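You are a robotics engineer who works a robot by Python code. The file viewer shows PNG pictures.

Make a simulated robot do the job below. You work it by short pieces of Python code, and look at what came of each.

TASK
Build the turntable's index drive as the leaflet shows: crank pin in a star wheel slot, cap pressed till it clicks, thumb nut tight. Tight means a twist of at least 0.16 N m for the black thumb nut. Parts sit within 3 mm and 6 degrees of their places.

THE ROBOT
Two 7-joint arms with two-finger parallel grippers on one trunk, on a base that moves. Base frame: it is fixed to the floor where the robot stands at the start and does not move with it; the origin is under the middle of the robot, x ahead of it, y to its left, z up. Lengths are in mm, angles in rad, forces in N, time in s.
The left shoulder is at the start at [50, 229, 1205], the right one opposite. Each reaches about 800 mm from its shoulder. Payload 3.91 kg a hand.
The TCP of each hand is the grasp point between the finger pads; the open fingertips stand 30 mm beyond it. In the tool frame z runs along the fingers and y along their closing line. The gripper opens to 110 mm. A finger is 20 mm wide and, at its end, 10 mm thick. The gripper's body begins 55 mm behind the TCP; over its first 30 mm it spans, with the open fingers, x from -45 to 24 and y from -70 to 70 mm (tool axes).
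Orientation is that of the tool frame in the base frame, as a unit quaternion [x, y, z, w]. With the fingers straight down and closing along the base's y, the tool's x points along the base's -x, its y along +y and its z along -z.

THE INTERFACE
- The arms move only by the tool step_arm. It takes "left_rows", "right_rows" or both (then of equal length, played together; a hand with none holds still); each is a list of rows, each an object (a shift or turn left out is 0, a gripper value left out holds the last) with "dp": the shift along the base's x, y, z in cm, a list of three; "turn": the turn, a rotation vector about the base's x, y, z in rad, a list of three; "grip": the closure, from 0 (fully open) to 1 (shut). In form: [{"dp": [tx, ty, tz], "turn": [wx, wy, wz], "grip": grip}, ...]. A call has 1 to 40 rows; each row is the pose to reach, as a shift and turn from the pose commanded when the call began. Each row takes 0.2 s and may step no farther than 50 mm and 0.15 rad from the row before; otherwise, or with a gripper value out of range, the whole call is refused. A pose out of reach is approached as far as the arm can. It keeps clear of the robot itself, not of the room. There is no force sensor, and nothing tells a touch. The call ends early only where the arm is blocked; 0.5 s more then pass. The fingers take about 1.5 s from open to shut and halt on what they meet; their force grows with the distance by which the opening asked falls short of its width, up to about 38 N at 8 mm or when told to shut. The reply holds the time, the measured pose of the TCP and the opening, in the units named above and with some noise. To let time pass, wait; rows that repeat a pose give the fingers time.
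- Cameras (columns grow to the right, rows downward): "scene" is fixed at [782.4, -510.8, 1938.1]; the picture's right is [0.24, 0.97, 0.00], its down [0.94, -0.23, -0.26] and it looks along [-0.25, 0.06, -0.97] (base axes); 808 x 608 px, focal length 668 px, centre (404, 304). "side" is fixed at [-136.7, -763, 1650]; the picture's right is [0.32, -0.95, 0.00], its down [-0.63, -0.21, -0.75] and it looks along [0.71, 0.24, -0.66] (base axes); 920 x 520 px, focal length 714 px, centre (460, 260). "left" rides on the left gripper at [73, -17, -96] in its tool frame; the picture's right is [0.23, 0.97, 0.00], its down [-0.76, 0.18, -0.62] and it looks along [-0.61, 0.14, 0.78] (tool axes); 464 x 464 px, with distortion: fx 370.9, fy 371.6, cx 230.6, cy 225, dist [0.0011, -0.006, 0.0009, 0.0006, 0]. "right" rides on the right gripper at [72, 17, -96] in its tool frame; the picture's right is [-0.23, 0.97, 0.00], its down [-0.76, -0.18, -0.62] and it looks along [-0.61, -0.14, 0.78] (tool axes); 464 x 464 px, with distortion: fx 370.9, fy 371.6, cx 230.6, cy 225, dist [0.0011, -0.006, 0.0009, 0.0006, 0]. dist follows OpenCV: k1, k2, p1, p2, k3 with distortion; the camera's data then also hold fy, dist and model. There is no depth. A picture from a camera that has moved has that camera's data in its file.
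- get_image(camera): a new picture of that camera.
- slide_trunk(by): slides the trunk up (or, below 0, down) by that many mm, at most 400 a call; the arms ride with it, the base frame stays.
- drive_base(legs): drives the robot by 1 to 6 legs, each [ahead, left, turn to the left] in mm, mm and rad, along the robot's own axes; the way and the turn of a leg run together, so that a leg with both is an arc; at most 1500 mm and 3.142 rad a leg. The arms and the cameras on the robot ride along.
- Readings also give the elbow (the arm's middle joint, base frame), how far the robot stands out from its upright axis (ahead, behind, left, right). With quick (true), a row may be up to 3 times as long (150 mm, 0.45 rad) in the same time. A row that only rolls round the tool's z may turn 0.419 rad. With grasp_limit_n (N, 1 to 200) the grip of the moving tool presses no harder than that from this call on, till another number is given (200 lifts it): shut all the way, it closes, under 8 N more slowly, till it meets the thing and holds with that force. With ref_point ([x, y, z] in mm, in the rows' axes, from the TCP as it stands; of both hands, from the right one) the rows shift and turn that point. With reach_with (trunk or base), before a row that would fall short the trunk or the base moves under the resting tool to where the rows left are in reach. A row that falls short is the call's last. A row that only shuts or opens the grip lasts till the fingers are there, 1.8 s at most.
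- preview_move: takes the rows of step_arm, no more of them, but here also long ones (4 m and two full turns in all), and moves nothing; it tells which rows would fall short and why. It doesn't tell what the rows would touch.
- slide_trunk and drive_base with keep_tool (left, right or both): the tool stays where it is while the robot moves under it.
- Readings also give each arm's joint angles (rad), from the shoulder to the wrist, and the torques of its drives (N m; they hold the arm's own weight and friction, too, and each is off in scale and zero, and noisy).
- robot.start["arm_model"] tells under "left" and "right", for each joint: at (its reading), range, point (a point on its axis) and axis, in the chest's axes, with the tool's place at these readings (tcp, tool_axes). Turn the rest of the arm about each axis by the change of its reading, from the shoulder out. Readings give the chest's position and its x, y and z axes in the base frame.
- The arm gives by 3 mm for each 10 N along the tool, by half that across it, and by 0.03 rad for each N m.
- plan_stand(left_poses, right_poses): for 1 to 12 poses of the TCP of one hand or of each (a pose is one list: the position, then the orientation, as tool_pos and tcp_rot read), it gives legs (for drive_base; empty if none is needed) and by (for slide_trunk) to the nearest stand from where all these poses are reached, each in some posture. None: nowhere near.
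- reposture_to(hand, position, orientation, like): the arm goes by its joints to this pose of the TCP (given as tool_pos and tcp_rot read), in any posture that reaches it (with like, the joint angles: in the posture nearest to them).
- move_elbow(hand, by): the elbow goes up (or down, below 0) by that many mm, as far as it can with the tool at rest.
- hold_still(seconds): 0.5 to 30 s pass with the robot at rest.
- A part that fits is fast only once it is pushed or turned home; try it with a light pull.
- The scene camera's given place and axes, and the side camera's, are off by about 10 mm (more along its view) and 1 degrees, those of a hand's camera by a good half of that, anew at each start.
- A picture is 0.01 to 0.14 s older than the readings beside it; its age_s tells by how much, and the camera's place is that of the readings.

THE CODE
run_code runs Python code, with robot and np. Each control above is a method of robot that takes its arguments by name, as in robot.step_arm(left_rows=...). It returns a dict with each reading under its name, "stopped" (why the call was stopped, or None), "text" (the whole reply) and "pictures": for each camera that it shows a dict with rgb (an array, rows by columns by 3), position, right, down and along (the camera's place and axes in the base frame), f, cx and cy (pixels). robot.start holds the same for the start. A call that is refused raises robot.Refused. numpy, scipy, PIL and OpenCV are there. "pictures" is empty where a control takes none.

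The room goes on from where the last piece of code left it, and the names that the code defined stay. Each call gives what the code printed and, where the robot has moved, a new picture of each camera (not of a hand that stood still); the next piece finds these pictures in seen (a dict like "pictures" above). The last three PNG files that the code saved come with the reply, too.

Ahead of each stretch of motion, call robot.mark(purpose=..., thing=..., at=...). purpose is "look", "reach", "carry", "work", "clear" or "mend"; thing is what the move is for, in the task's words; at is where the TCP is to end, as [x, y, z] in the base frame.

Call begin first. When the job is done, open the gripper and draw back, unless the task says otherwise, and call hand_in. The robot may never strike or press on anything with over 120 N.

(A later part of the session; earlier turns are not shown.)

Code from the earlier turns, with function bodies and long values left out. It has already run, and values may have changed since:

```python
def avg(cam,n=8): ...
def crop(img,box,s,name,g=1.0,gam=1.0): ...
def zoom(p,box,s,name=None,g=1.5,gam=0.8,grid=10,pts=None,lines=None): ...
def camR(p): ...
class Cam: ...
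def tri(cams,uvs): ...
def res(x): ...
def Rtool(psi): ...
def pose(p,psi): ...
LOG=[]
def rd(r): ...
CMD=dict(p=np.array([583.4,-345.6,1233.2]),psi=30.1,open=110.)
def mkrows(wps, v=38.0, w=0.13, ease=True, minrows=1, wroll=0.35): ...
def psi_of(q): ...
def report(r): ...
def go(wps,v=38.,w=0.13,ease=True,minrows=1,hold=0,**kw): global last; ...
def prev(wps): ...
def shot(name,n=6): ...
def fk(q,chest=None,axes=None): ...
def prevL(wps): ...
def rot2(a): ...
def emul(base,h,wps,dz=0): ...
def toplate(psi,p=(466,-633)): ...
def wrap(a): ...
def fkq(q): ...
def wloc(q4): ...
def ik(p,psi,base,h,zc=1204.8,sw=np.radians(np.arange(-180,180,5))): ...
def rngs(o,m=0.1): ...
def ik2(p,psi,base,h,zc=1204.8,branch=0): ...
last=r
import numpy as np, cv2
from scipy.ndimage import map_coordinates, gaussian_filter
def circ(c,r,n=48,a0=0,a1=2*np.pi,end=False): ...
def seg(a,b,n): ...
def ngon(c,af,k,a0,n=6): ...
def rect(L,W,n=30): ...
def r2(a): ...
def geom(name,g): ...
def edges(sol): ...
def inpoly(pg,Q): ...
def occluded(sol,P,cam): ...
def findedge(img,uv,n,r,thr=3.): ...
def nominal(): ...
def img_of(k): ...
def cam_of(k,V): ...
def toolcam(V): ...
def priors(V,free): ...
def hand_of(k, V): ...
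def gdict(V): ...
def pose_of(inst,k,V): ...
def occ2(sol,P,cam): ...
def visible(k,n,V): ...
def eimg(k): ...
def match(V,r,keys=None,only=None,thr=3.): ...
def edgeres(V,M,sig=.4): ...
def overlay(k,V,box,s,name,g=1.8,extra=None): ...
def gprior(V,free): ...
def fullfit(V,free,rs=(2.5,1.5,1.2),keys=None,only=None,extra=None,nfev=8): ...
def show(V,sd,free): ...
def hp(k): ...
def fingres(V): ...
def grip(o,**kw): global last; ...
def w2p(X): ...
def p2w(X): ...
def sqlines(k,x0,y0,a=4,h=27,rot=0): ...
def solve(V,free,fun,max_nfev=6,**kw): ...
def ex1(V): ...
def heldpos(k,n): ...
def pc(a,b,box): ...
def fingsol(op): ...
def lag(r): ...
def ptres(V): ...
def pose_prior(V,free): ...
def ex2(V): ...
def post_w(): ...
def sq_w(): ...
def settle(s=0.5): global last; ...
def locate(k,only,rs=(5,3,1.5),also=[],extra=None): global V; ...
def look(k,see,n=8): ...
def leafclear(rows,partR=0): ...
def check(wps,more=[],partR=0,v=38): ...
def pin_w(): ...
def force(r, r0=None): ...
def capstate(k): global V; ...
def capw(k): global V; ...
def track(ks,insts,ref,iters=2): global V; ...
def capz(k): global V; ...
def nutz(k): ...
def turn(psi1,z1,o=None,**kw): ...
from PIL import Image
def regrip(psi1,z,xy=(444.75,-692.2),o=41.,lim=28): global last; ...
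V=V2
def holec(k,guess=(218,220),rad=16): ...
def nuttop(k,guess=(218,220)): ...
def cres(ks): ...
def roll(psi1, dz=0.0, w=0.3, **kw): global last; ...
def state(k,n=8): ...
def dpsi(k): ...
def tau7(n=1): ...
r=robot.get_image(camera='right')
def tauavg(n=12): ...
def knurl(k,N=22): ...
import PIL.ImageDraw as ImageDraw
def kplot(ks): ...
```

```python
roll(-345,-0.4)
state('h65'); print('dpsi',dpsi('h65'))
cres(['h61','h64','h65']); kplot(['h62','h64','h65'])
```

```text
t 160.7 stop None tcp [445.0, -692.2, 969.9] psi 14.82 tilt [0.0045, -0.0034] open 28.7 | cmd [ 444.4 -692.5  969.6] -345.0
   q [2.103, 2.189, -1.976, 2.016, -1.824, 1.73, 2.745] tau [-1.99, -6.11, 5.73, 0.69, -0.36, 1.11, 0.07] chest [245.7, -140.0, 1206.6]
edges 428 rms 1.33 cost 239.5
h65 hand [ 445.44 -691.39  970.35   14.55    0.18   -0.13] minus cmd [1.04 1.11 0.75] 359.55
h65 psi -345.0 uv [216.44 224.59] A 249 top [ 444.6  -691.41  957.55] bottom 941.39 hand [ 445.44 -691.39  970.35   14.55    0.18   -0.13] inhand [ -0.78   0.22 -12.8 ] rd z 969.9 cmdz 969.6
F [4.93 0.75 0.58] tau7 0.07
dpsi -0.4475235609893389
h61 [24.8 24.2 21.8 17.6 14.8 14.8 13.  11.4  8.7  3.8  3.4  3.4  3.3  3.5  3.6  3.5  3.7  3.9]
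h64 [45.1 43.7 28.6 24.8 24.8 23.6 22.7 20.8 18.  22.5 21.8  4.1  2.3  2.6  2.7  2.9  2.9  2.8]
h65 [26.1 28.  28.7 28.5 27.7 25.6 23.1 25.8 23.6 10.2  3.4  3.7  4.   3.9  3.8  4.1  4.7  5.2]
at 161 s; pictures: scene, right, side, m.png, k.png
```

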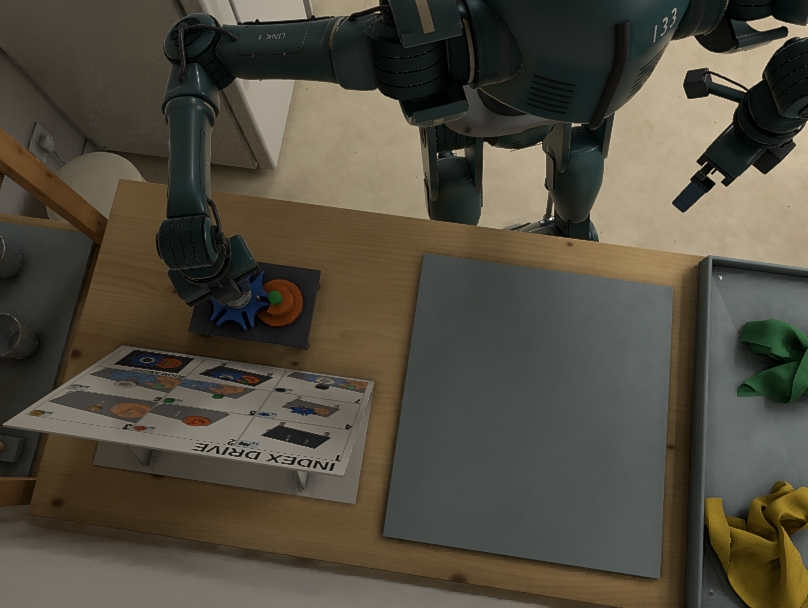

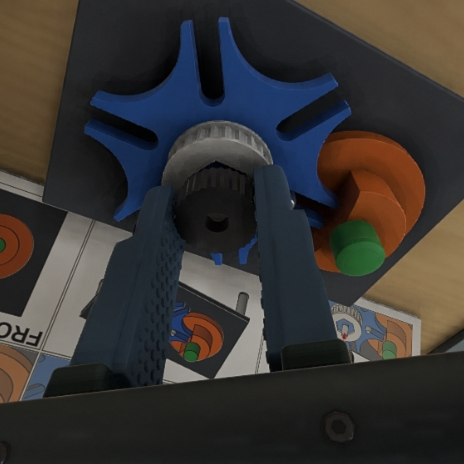

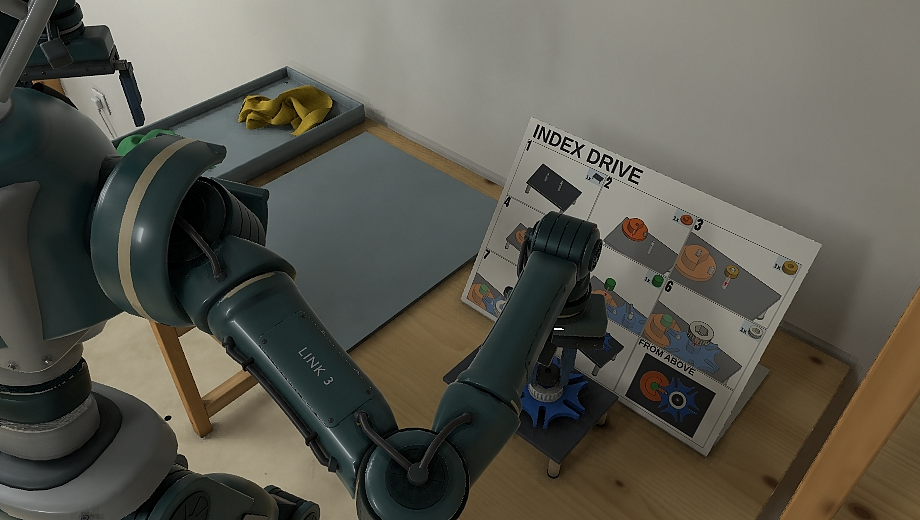

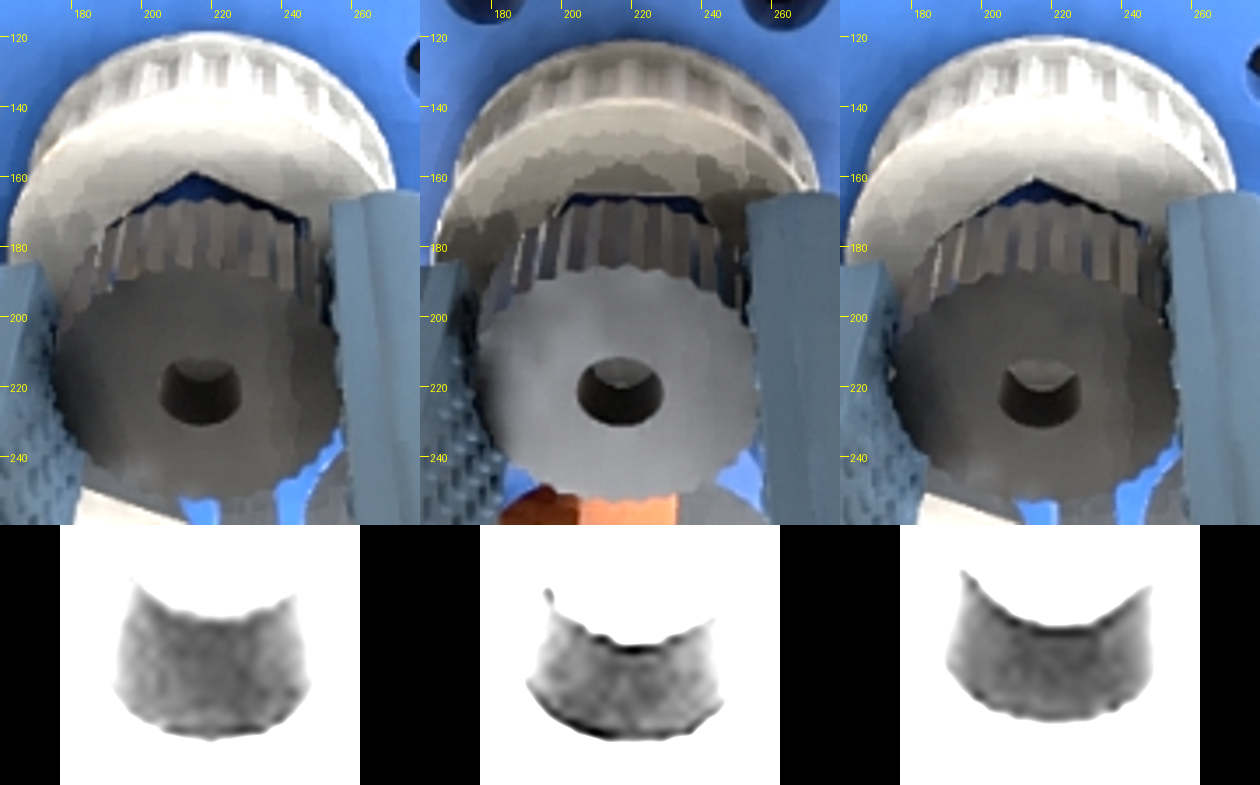

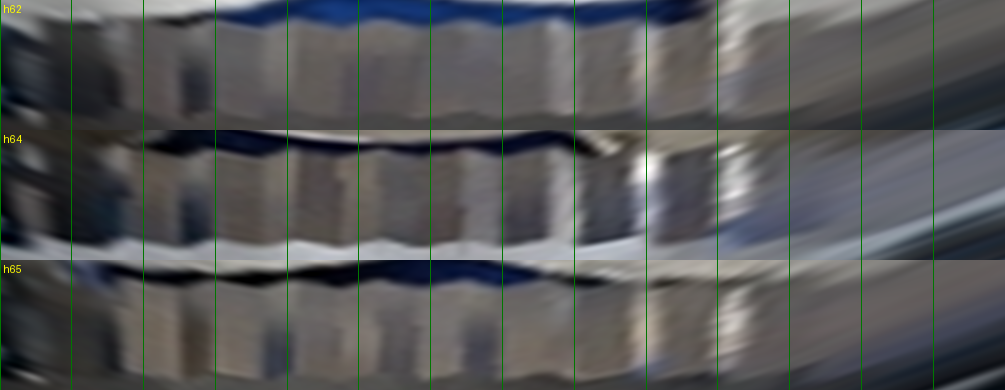

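```python
robot.mark(purpose='work',thing='black thumb nut',at=[444.4,-692.5,969.6])
r=regrip(-30,971.0,xy=(444.3,-692.7))
if r and not r['stopped']:
    grip(0,grasp_limit_n=14)
    state('h66')
    roll(-110,-1.3)
    state('h67'); print('dpsi',dpsi('h67'))
    cres(['h62','h66','h67']); kplot(['h65','h66','h67'])
```

```text
18 every row is in reach
t 164.9 stop None tcp [444.2, -692.7, 970.8] psi -29.91 tilt [0.0019, -0.0005] open 40.5 | cmd [ 444.3 -692.7  971. ] -30.0
   q [1.758, 2.121, -1.813, 2.014, -1.695, 1.534, -2.721] tau [-0.84, -2.49, 7.14, 1.62, 0.16, 0.12, 0.01] chest [244.1, -140.8, 1204.7]
t 166.4 stop None tcp [444.8, -691.5, 972.3] psi -29.91 tilt [0.0024, 0.0014] open 29.2 | cmd [ 444.3 -692.7  971. ] -30.0
   q [1.756, 2.119, -1.813, 2.014, -1.691, 1.534, -2.719] tau [-0.98, -2.59, 7.42, -0.13, -0.44, 0.1, 0.02] chest [244.2, -140.5, 1204.6]
edges 472 rms 1.19 cost 233.2
h66 hand [ 445.29 -691.54  971.34  -30.3     0.19   -0.28] minus cmd [0.99 1.16 0.34] -0.3
h66 psi -30.0 uv [216.64 223.2 ] A 237 top [ 445.28 -691.62  956.66] bottom 940.51 hand [ 445.29 -691.54  971.34  -30.3     0.19   -0.28] inhand [  0.07   0.   -14.68] rd z 972.3 cmdz 971.0
F [ 2.06  3.74 -1.7 ] tau7 0.02
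t 168.0 stop None tcp [445.1, -691.3, 972.0] psi -109.95 tilt [0.0023, -0.0033] open 29.2 | cmd [ 444.3 -692.7  969.7] -110.0
   q [1.803, 2.124, -1.829, 2.018, -1.707, 1.566, -1.323] tau [-1.21, -2.5, 6.54, 0.46, -0.57, -0.12, 0.06] chest [243.9, -139.8, 1202.7]
edges 373 rms 0.9 cost 113.6
h67 hand [ 444.68 -691.43  970.76 -109.87   -0.3     0.27] minus cmd [0.38 1.27 1.06] 0.13
h67 psi -110.0 uv [216.6  223.37] A 232 top [ 444.33 -692.1   955.4 ] bottom 939.24 hand [ 444.68 -691.43  970.76 -109.87   -0.3     0.27] inhand [  0.66  -0.18 -15.36] rd z 972.0 cmdz 969.7
F [0.93 3.45 1.76] tau7 0.06
dpsi 0.13112759778084637
h62 [25.3 24.7 18.8 15.8 12.  13.  11.4 10.9  9.6  5.3  4.   3.6  4.5  4.8  4.2  5.   5.4  5.4]
h66 [27.1 27.9 29.6 28.2 26.9 25.  23.8 26.  23.5  4.5  4.2  5.1  5.1  5.6  5.9  6.2  6.9  7.8]
h67 [20.2 19.3 20.5 21.2 20.4 19.  18.1 19.8 18.6 10.7  4.   4.6  4.8  4.9  5.2  5.5  6.   6.7]
at 168 s; pictures: scene, right, side, m.png, k.png
```

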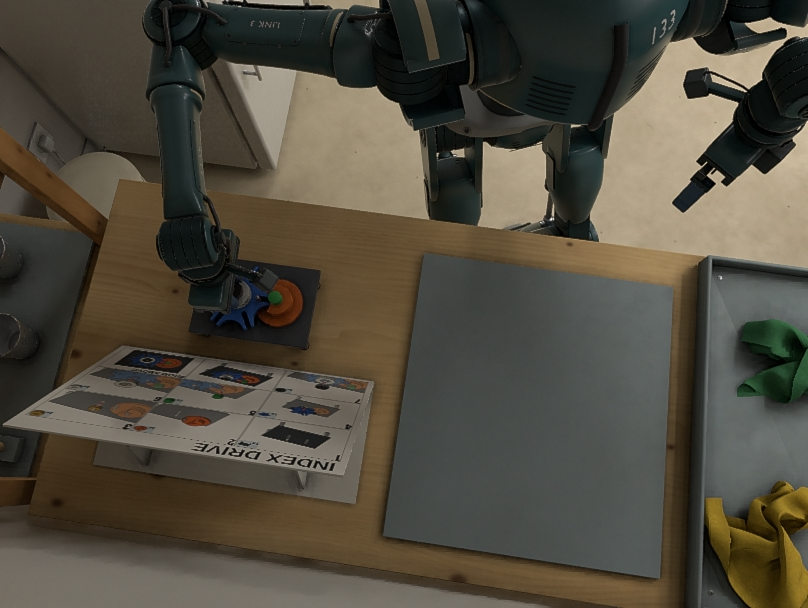

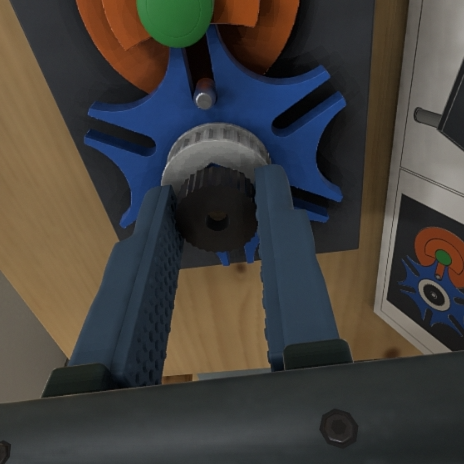

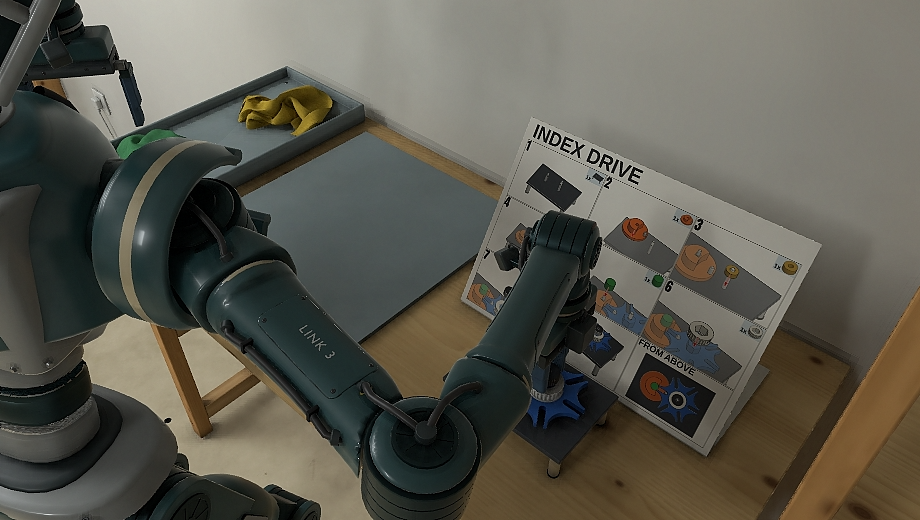

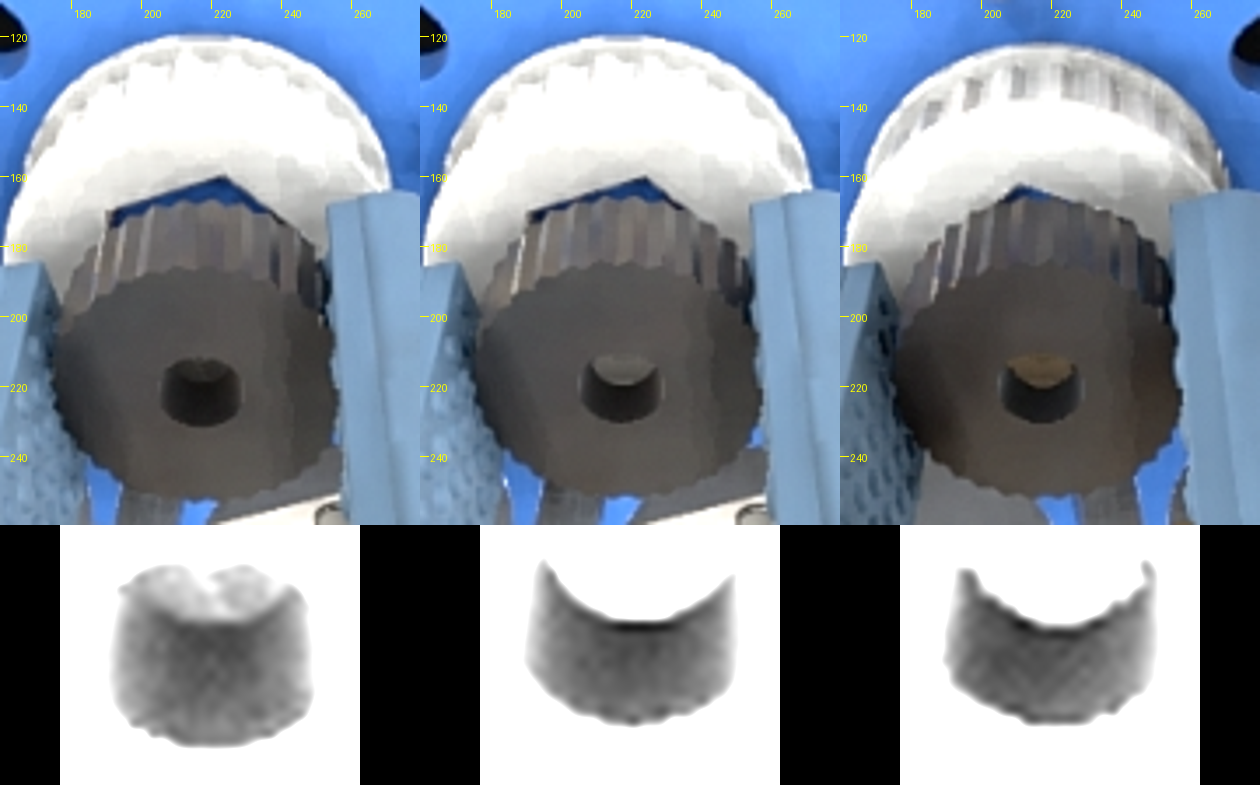

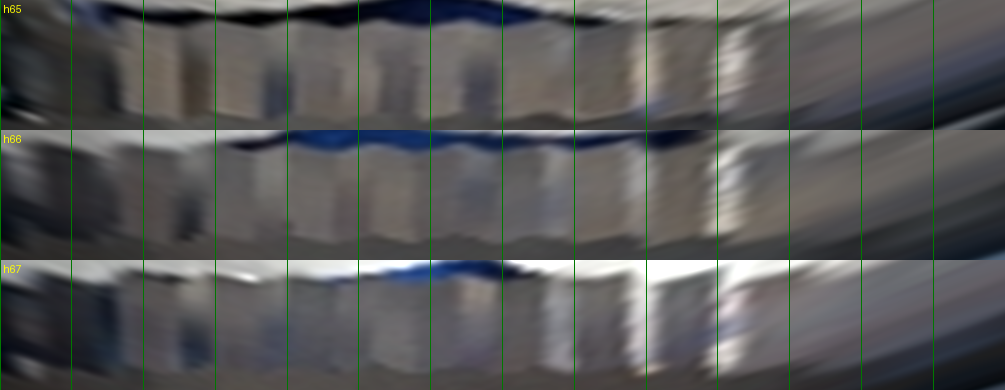

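```python
roll(-190,-0.3)
state('h68'); print('dpsi',dpsi('h68'))
cres(['h66','h67','h68']); kplot(['h66','h67','h68'])
```

```text
t 169.5 stop None tcp [444.3, -691.6, 971.1] psi 170.02 tilt [0.002, -0.0002] open 29.2 | cmd [ 444.3 -692.7  969.4] -190.0
   q [1.915, 2.143, -1.897, 2.014, -1.751, 1.616, 0.059] tau [-1.8, -3.64, 5.99, 0.37, -0.5, 0.8, 0.05] chest [243.8, -139.3, 1206.8]
edges 420 rms 1.3 cost 241.5
h68 hand [ 444.99 -690.83  971.11  170.16    0.03    0.75] minus cmd [0.69 1.87 1.71] 360.16
h68 psi -190.0 uv [216.69 222.24] A 279 top [ 445.1  -691.15  956.22] bottom 940.06 hand [ 444.99 -690.83  971.11  170.16    0.03    0.75] inhand [ -0.16   0.1  -14.89] rd z 971.1 cmdz 969.4000000000001
F [4.46 2.27 1.07] tau7 0.05
dpsi 0.16086841423771148
h66 [27.1 27.9 29.6 28.2 26.9 25.  23.8 26.  23.5  4.5  4.2  5.1  5.1  5.6  5.9  6.2  6.9  7.8]
h67 [20.2 19.3 20.5 21.2 20.4 19.  18.1 19.8 18.6 10.7  4.   4.6  4.8  4.9  5.2  5.5  6.   6.7]
h68 [33.7 26.7 26.  27.8 28.6 27.5 25.9 24.2 25.6 26.9 22.1  4.9  3.6  3.8  3.7  3.7  3.6  3.7]
at 169 s; pictures: scene, right, side, m.png, k.png
```

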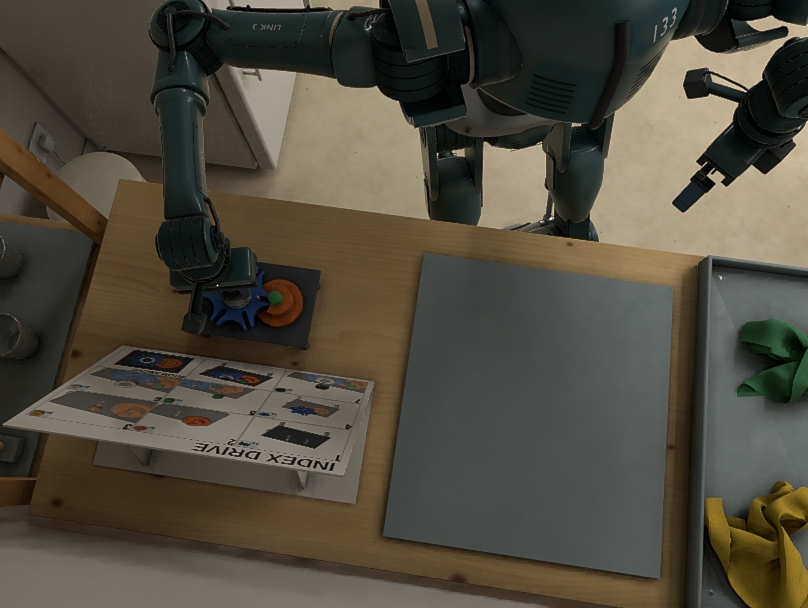

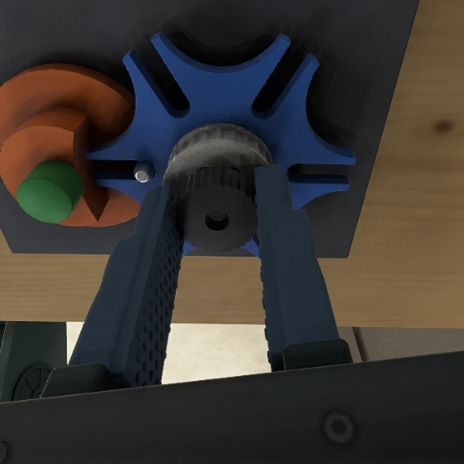

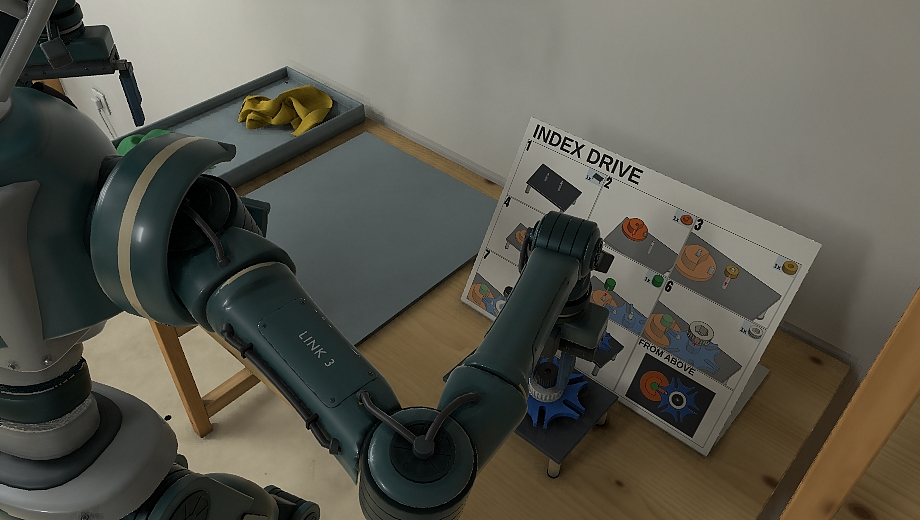

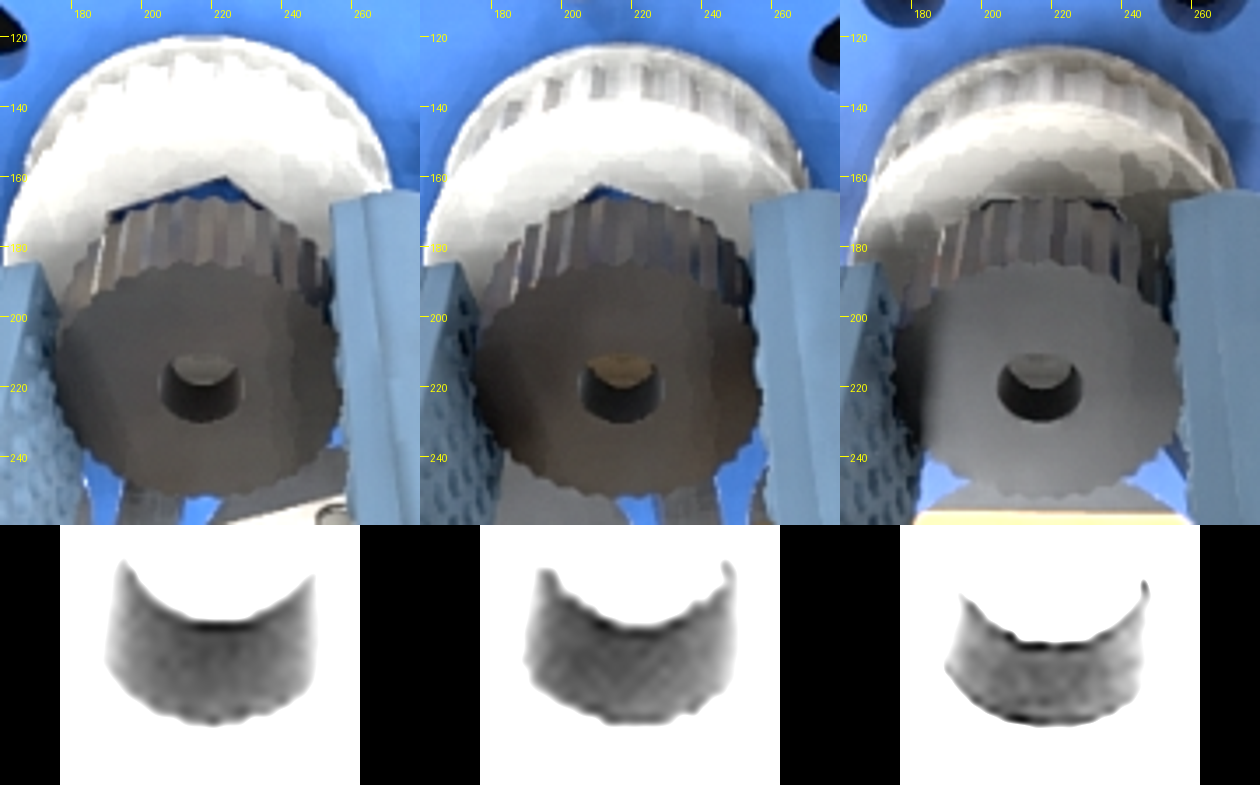

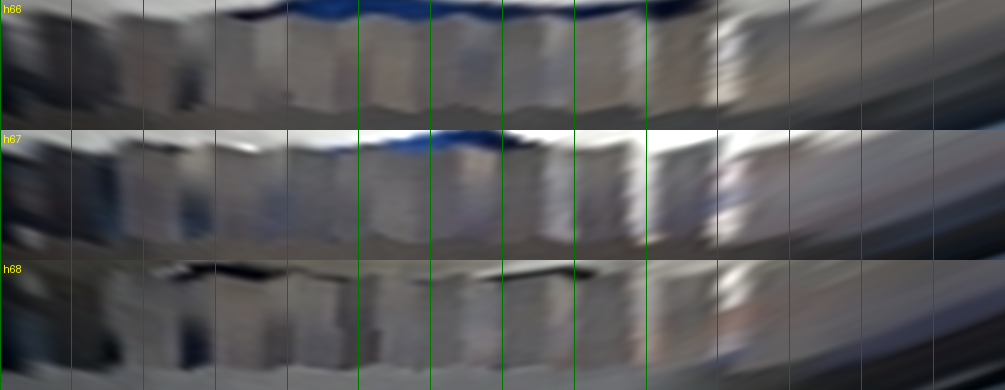

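```python
roll(-263,-0.3)
state('h69'); print('dpsi',dpsi('h69'))
cres(['h64','h68','h69']); kplot(['h67','h68','h69'])
```

```text
t 171.2 stop None tcp [444.6, -691.2, 968.7] psi 96.97 tilt [-0.0015, 0.0013] open 28.9 | cmd [ 444.3 -692.7  969.1] -263.0
   q [2.002, 2.161, -1.939, 2.016, -1.784, 1.667, 1.328] tau [-1.91, -3.77, 6.91, 1.0, -0.59, 0.76, 0.25] chest [244.0, -139.4, 1206.6]
edges 388 rms 1.05 cost 161.6
h69 hand [ 444.86 -690.03  969.2    96.89    0.37   -0.06] minus cmd [0.56 2.67 0.1 ] 359.89
h69 psi -263.0 uv [215.95 223.29] A 263 top [ 444.68 -692.29  957.48] bottom 941.32 hand [ 444.86 -690.03  969.2    96.89    0.37   -0.06] inhand [ -2.14   0.46 -11.74] rd z 968.7 cmdz 969.1000000000001
F [ 4.61  2.09 -1.83] tau7 0.25
dpsi -0.10629212593357806
h64 [45.1 43.7 28.6 24.8 24.8 23.6 22.7 20.8 18.  22.5 21.8  4.1  2.3  2.6  2.7  2.9  2.9  2.8]
h68 [33.7 26.7 26.  27.8 28.6 27.5 25.9 24.2 25.6 26.9 22.1  4.9  3.6  3.8  3.7  3.7  3.6  3.7]
h69 [70.  65.2 61.1 57.9 48.  38.5 33.2 33.5 32.7 29.9 17.6  2.3  2.2  2.6  2.5  2.6  3.2  3.6]
at 171 s; pictures: scene, right, side, m.png, k.png
```

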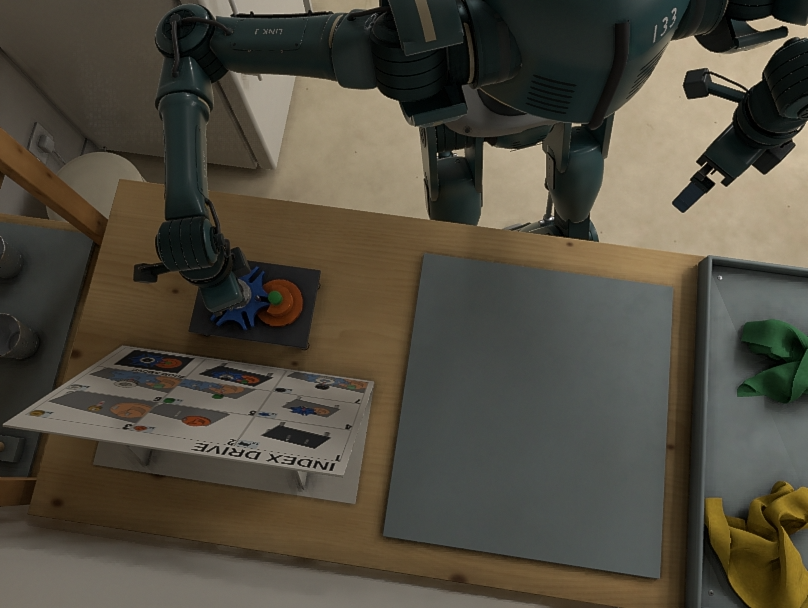

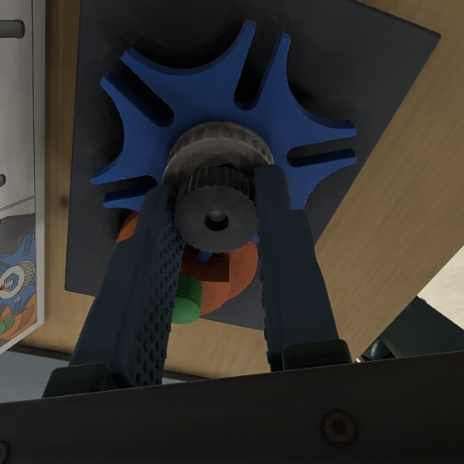

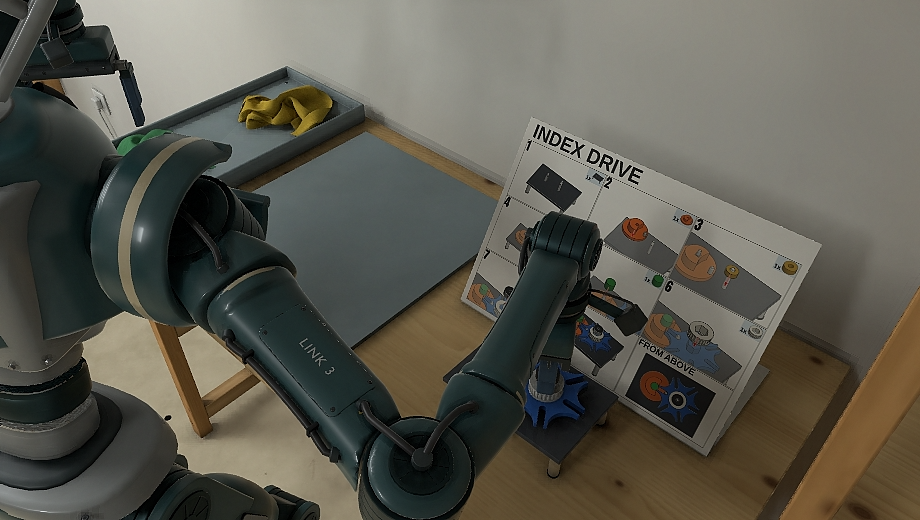

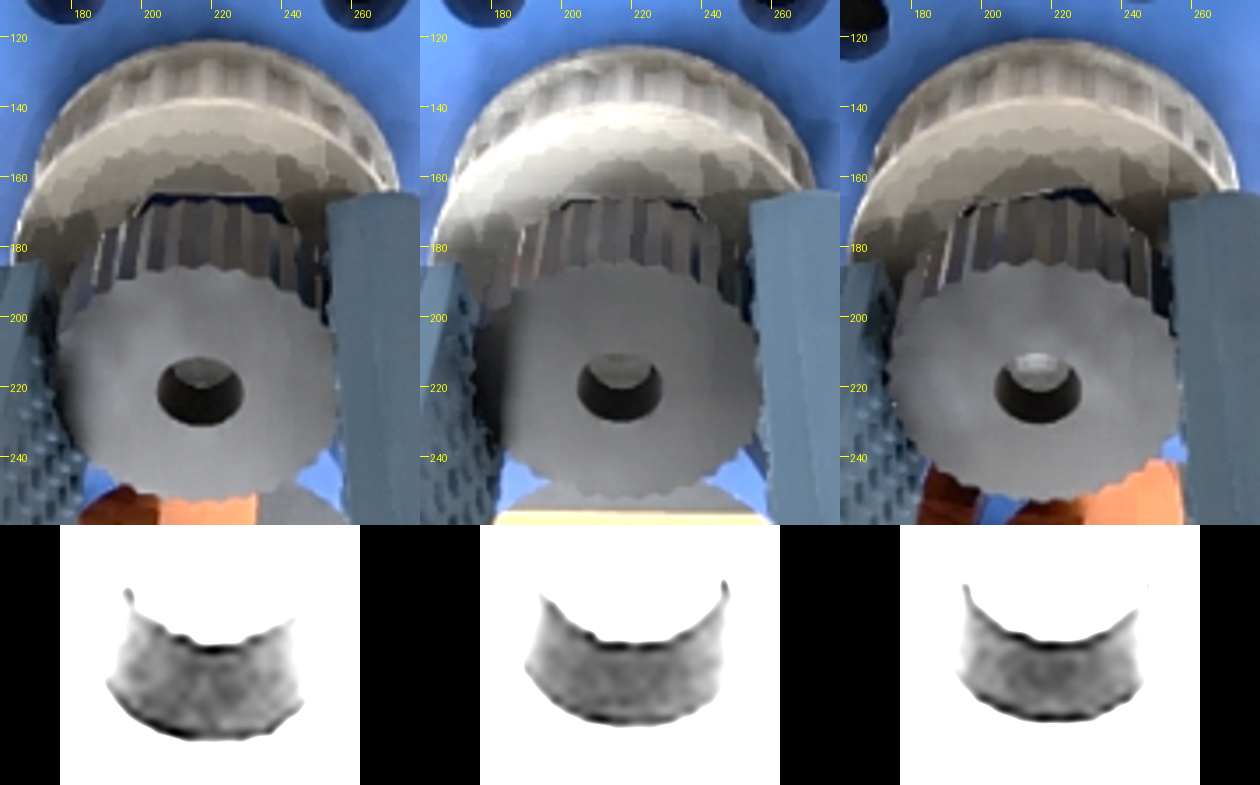

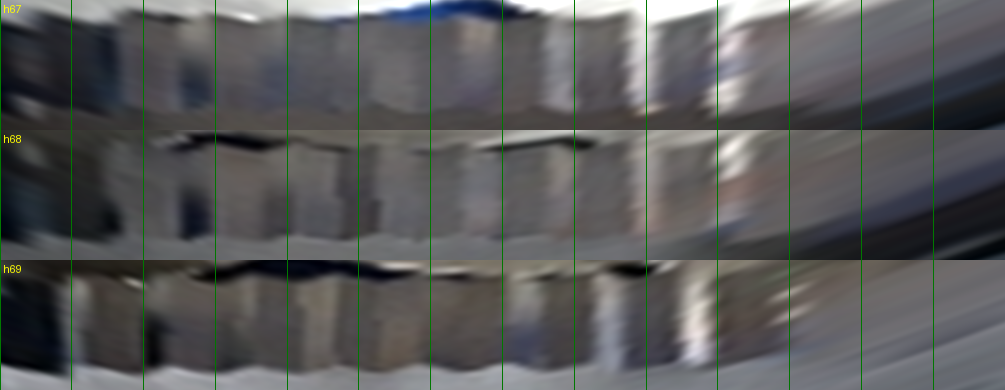

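```python
robot.mark(purpose='work',thing='black thumb nut',at=[444.3,-692.7,969.1])
grip(0,grasp_limit_n=24)
state('h70')
r=roll(-280,0.,w=0.1)
state('h71'); print('dpsi',dpsi('h71'))
cres(['h69','h70','h71']); kplot(['h69','h70','h71'])
```

```text
t 171.6 stop None tcp [444.6, -691.2, 968.7] psi 96.97 tilt [0.0013, 0.0015] open 28.7 | cmd [ 444.3 -692.7  969.1] -263.0
   q [2.002, 2.162, -1.937, 2.016, -1.784, 1.667, 1.328] tau [-1.66, -3.77, 6.54, 0.71, -0.51, 0.77, 0.15] chest [244.1, -139.3, 1206.6]
edges 387 rms 1.06 cost 164.5
h70 hand [ 444.85 -690.03  969.2    96.83    0.4    -0.1 ] minus cmd [0.55 2.67 0.1 ] 359.83
h70 psi -263.0 uv [216.06 223.3 ] A 262 top [ 444.65 -692.28  957.48] bottom 941.32 hand [ 444.85 -690.03  969.2    96.83    0.4    -0.1 ] inhand [ -2.13   0.5  -11.74] rd z 968.7 cmdz 969.1000000000001
F [ 4.47  2.03 -0.62] tau7 0.15
t 172.9 stop None tcp [445.5, -691.8, 968.4] psi 80.18 tilt [0.0028, -0.0002] open 29.1 | cmd [ 444.3 -692.7  969.1] -280.0
   q [2.019, 2.164, -1.943, 2.012, -1.789, 1.679, 1.616] tau [-1.75, -4.99, 6.34, 1.18, 0.04, 0.82, 0.34] chest [244.2, -140.9, 1205.4]
edges 360 rms 1.01 cost 136.3
h71 hand [ 445.11 -690.97  969.25   80.13    0.15   -0.09] minus cmd [0.81 1.73 0.15] 360.13
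h71 psi -280.0 uv [216.43 225.25] A 249 top [ 444.49 -692.23  957.53] bottom 941.38 hand [ 445.11 -690.97  969.25   80.13    0.15   -0.09] inhand [ -1.32   0.41 -11.72] rd z 968.4 cmdz 969.1000000000001
F [ 4.08 -0.52 -1.21] tau7 0.34
dpsi 0.1273322423189711
h69 [70.  65.2 61.1 57.9 48.  38.5 33.2 33.5 32.7 29.9 17.6  2.3  2.2  2.6  2.5  2.6  3.2  3.6]
h70 [70.8 65.5 61.6 58.3 48.5 38.5 33.6 33.5 33.1 30.2 18.1  3.1  2.9  2.9  3.   3.1  3.4  3.5]
h71 [43.7 41.2 39.4 40.3 36.8 32.1 30.2 31.7 30.4 25.6 10.9  2.6  2.5  2.6  2.6  2.7  3.2  3.6]
at 173 s; pictures: scene, right, side, m.png, k.png
```

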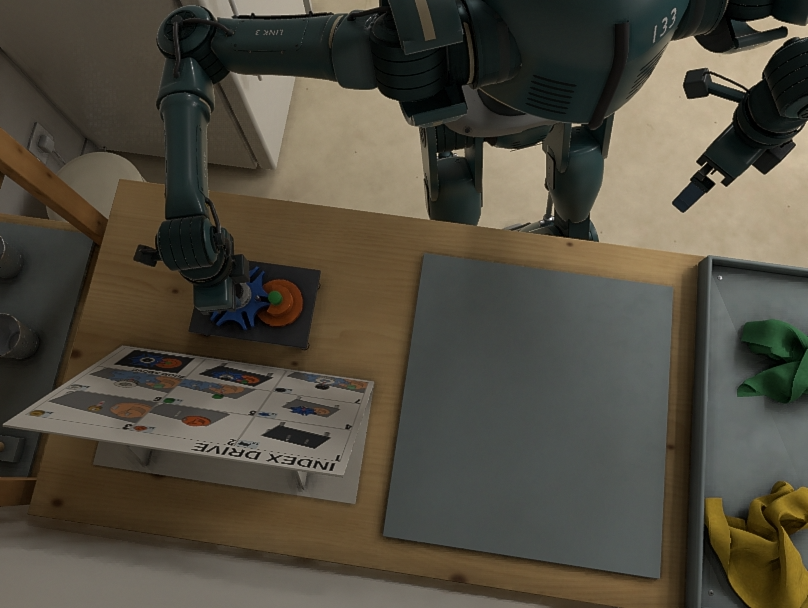

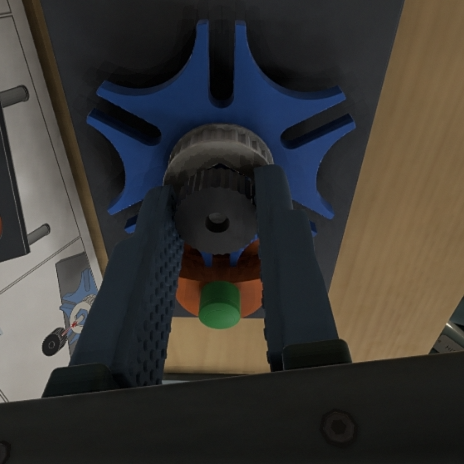

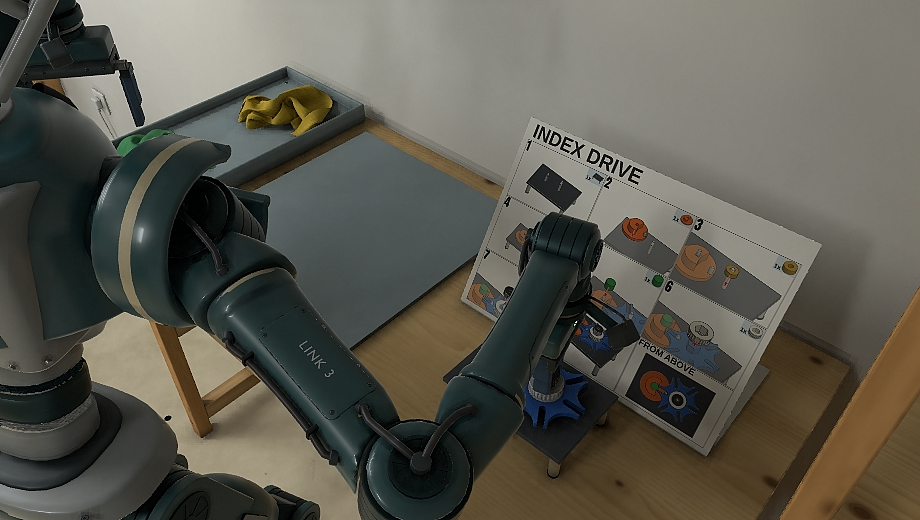

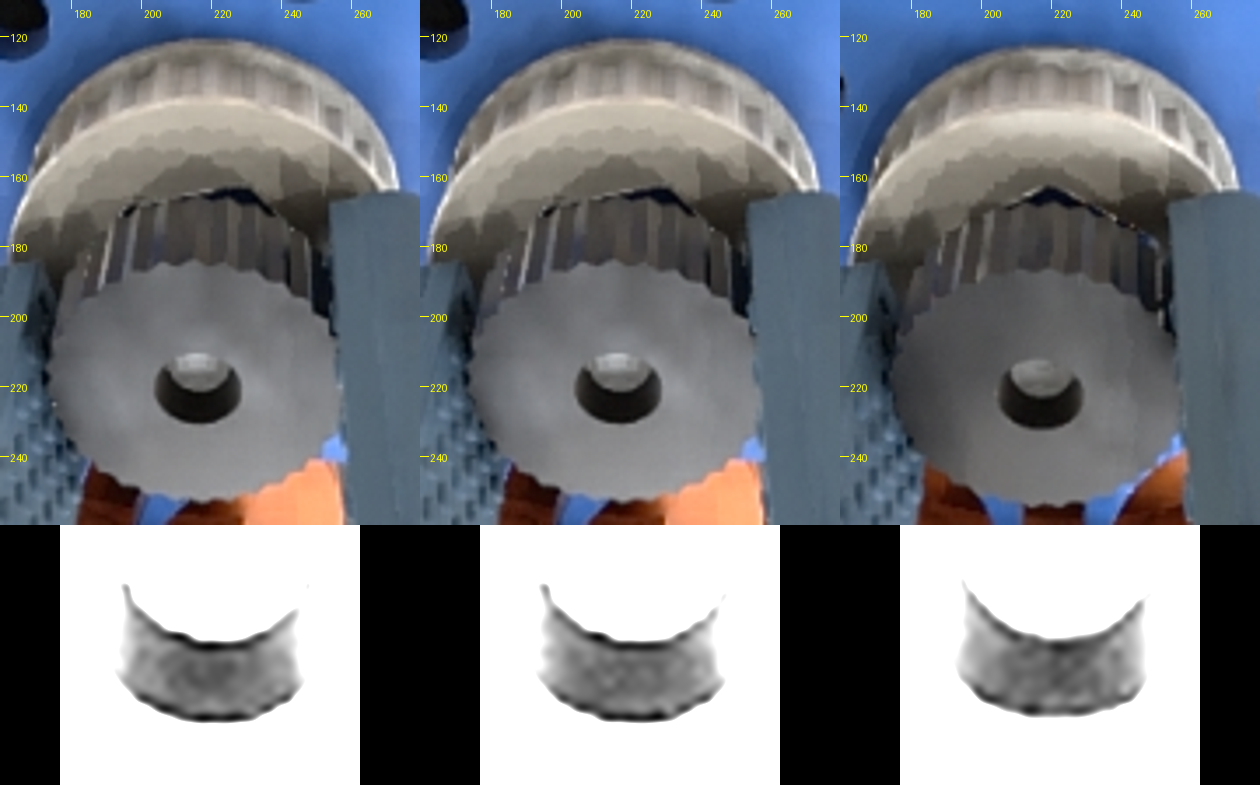

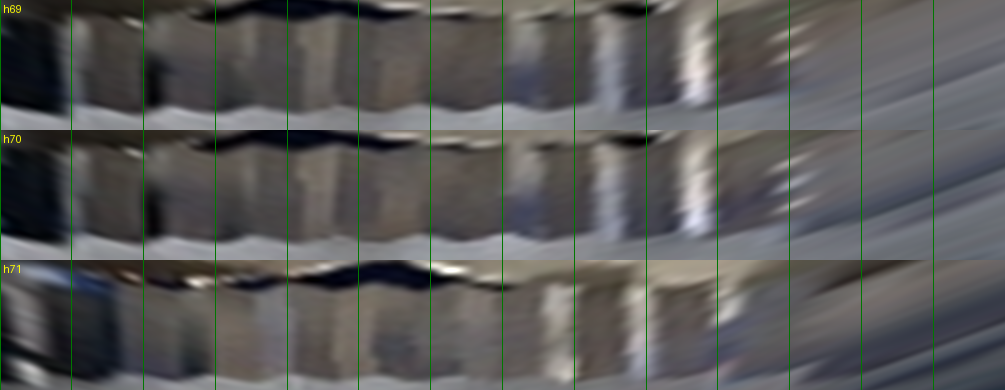

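```python
T=[last['right_joint torques'][6]]
for i in range(3):
    r=robot.hold_still(seconds=0.5); T.append(r['right_joint torques'][6])
last=r; print(T,np.mean(T))
run=[l['right_joint torques'][6] for l in LOG[-32:] if 'right_joint torques' in l]; print(run)
wps=[([444.3,-692.7,985.],None,46),([436,-690,1030.],None,60),([400,-670,1085.],None,80)]
print(check(wps))
```

```text
[0.34, 0.28, 0.27, 0.27] 0.29000000000000004
[0.06, 0.03, -0.04, 0.03, -0.02, 0.02, 0.06, -0.05, 0.03, 0.07, 0.04, 0.1, 0.06, -0.05, 0.0, 0.09, 0.07, 0.06, -0.04, 0.04, 0.05, -0.04, 0.12, 0.07, 0.07, 0.01, 0.02, 0.06, 0.05, 0.25, 0.15, 0.34]
6 every row is in reach leaflet (84, 'fing', 0)
True
at 174 s; pictures: scene, side
```

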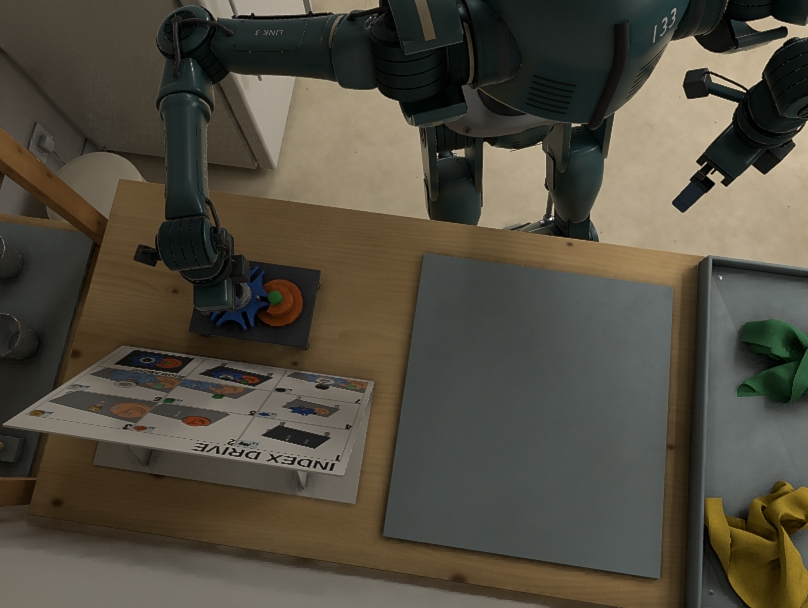

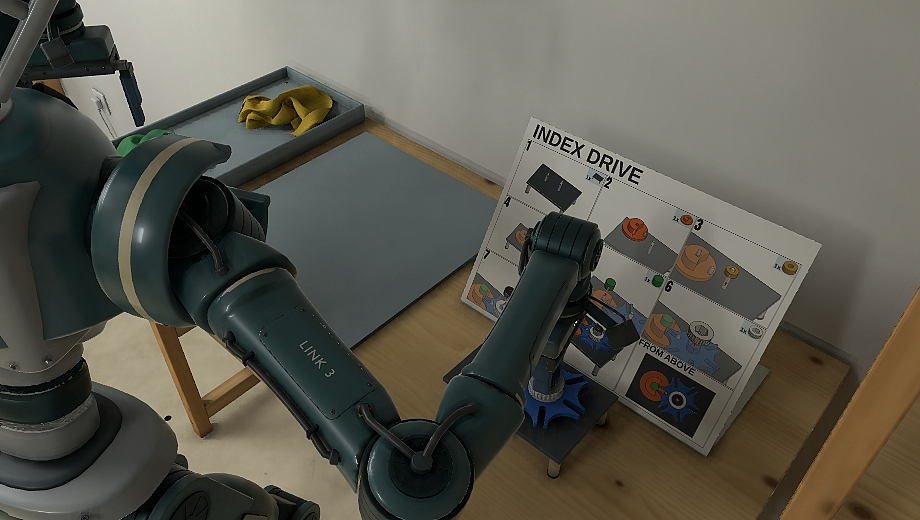

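```python
wps=[([444.3,-692.7,1000.],None,52),([428,-692,1050.],None,80),([375,-690,1100.],None,110)]
_o=CMD['open']; CMD['open']=44.; ok=check(wps); CMD['open']=_o
if ok:
    robot.mark(purpose='clear',thing='black thumb nut',at=[375,-690,1100])
    rows=[dict(grip=float(1-44/110))]; CMD['open']=44.
    rr,e=mkrows(wps,30.); r=robot.step_arm(right_rows=rows+rr,grasp_limit_n=200)
    CMD.update(p=e[:3].copy(),psi=float(e[3]),open=float(e[4])); last=r; LOG.append(rd(r)); report(r)
    look('h72',['plate','wcrank','wstar','wpulley','wcap'],10)
    Image.fromarray(np.clip(img_of('h72')['f32']*1.7,0,255).astype(np.uint8)).resize((928,928),Image.BICUBIC).save('r.png')
    ps=avg('side',12); zoom(ps,(430,300,640,490),5,'s.png',g=2.0,grid=20)
    pc2=avg('scene',12); zoom(pc2,(175,240,335,360),6,'c.png',g=2.0,grid=20)
```

```text
6 every row is in reach leaflet (86, 'fing', 0)
t 176.6 stop None tcp [374.9, -690.2, 1099.9] psi 80.02 tilt [0.0028, -0.0002] open 109.6 | cmd [ 375. -690. 1100.] -280.0
   q [1.456, 2.334, -1.225, 2.086, -1.37, 1.754, 1.522] tau [-2.94, 0.36, 6.7, -1.26, 0.07, 0.01, -0.02] chest [244.8, -140.7, 1201.2]
at 177 s; pictures: scene, right, side, r.png, s.png, c.png
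```

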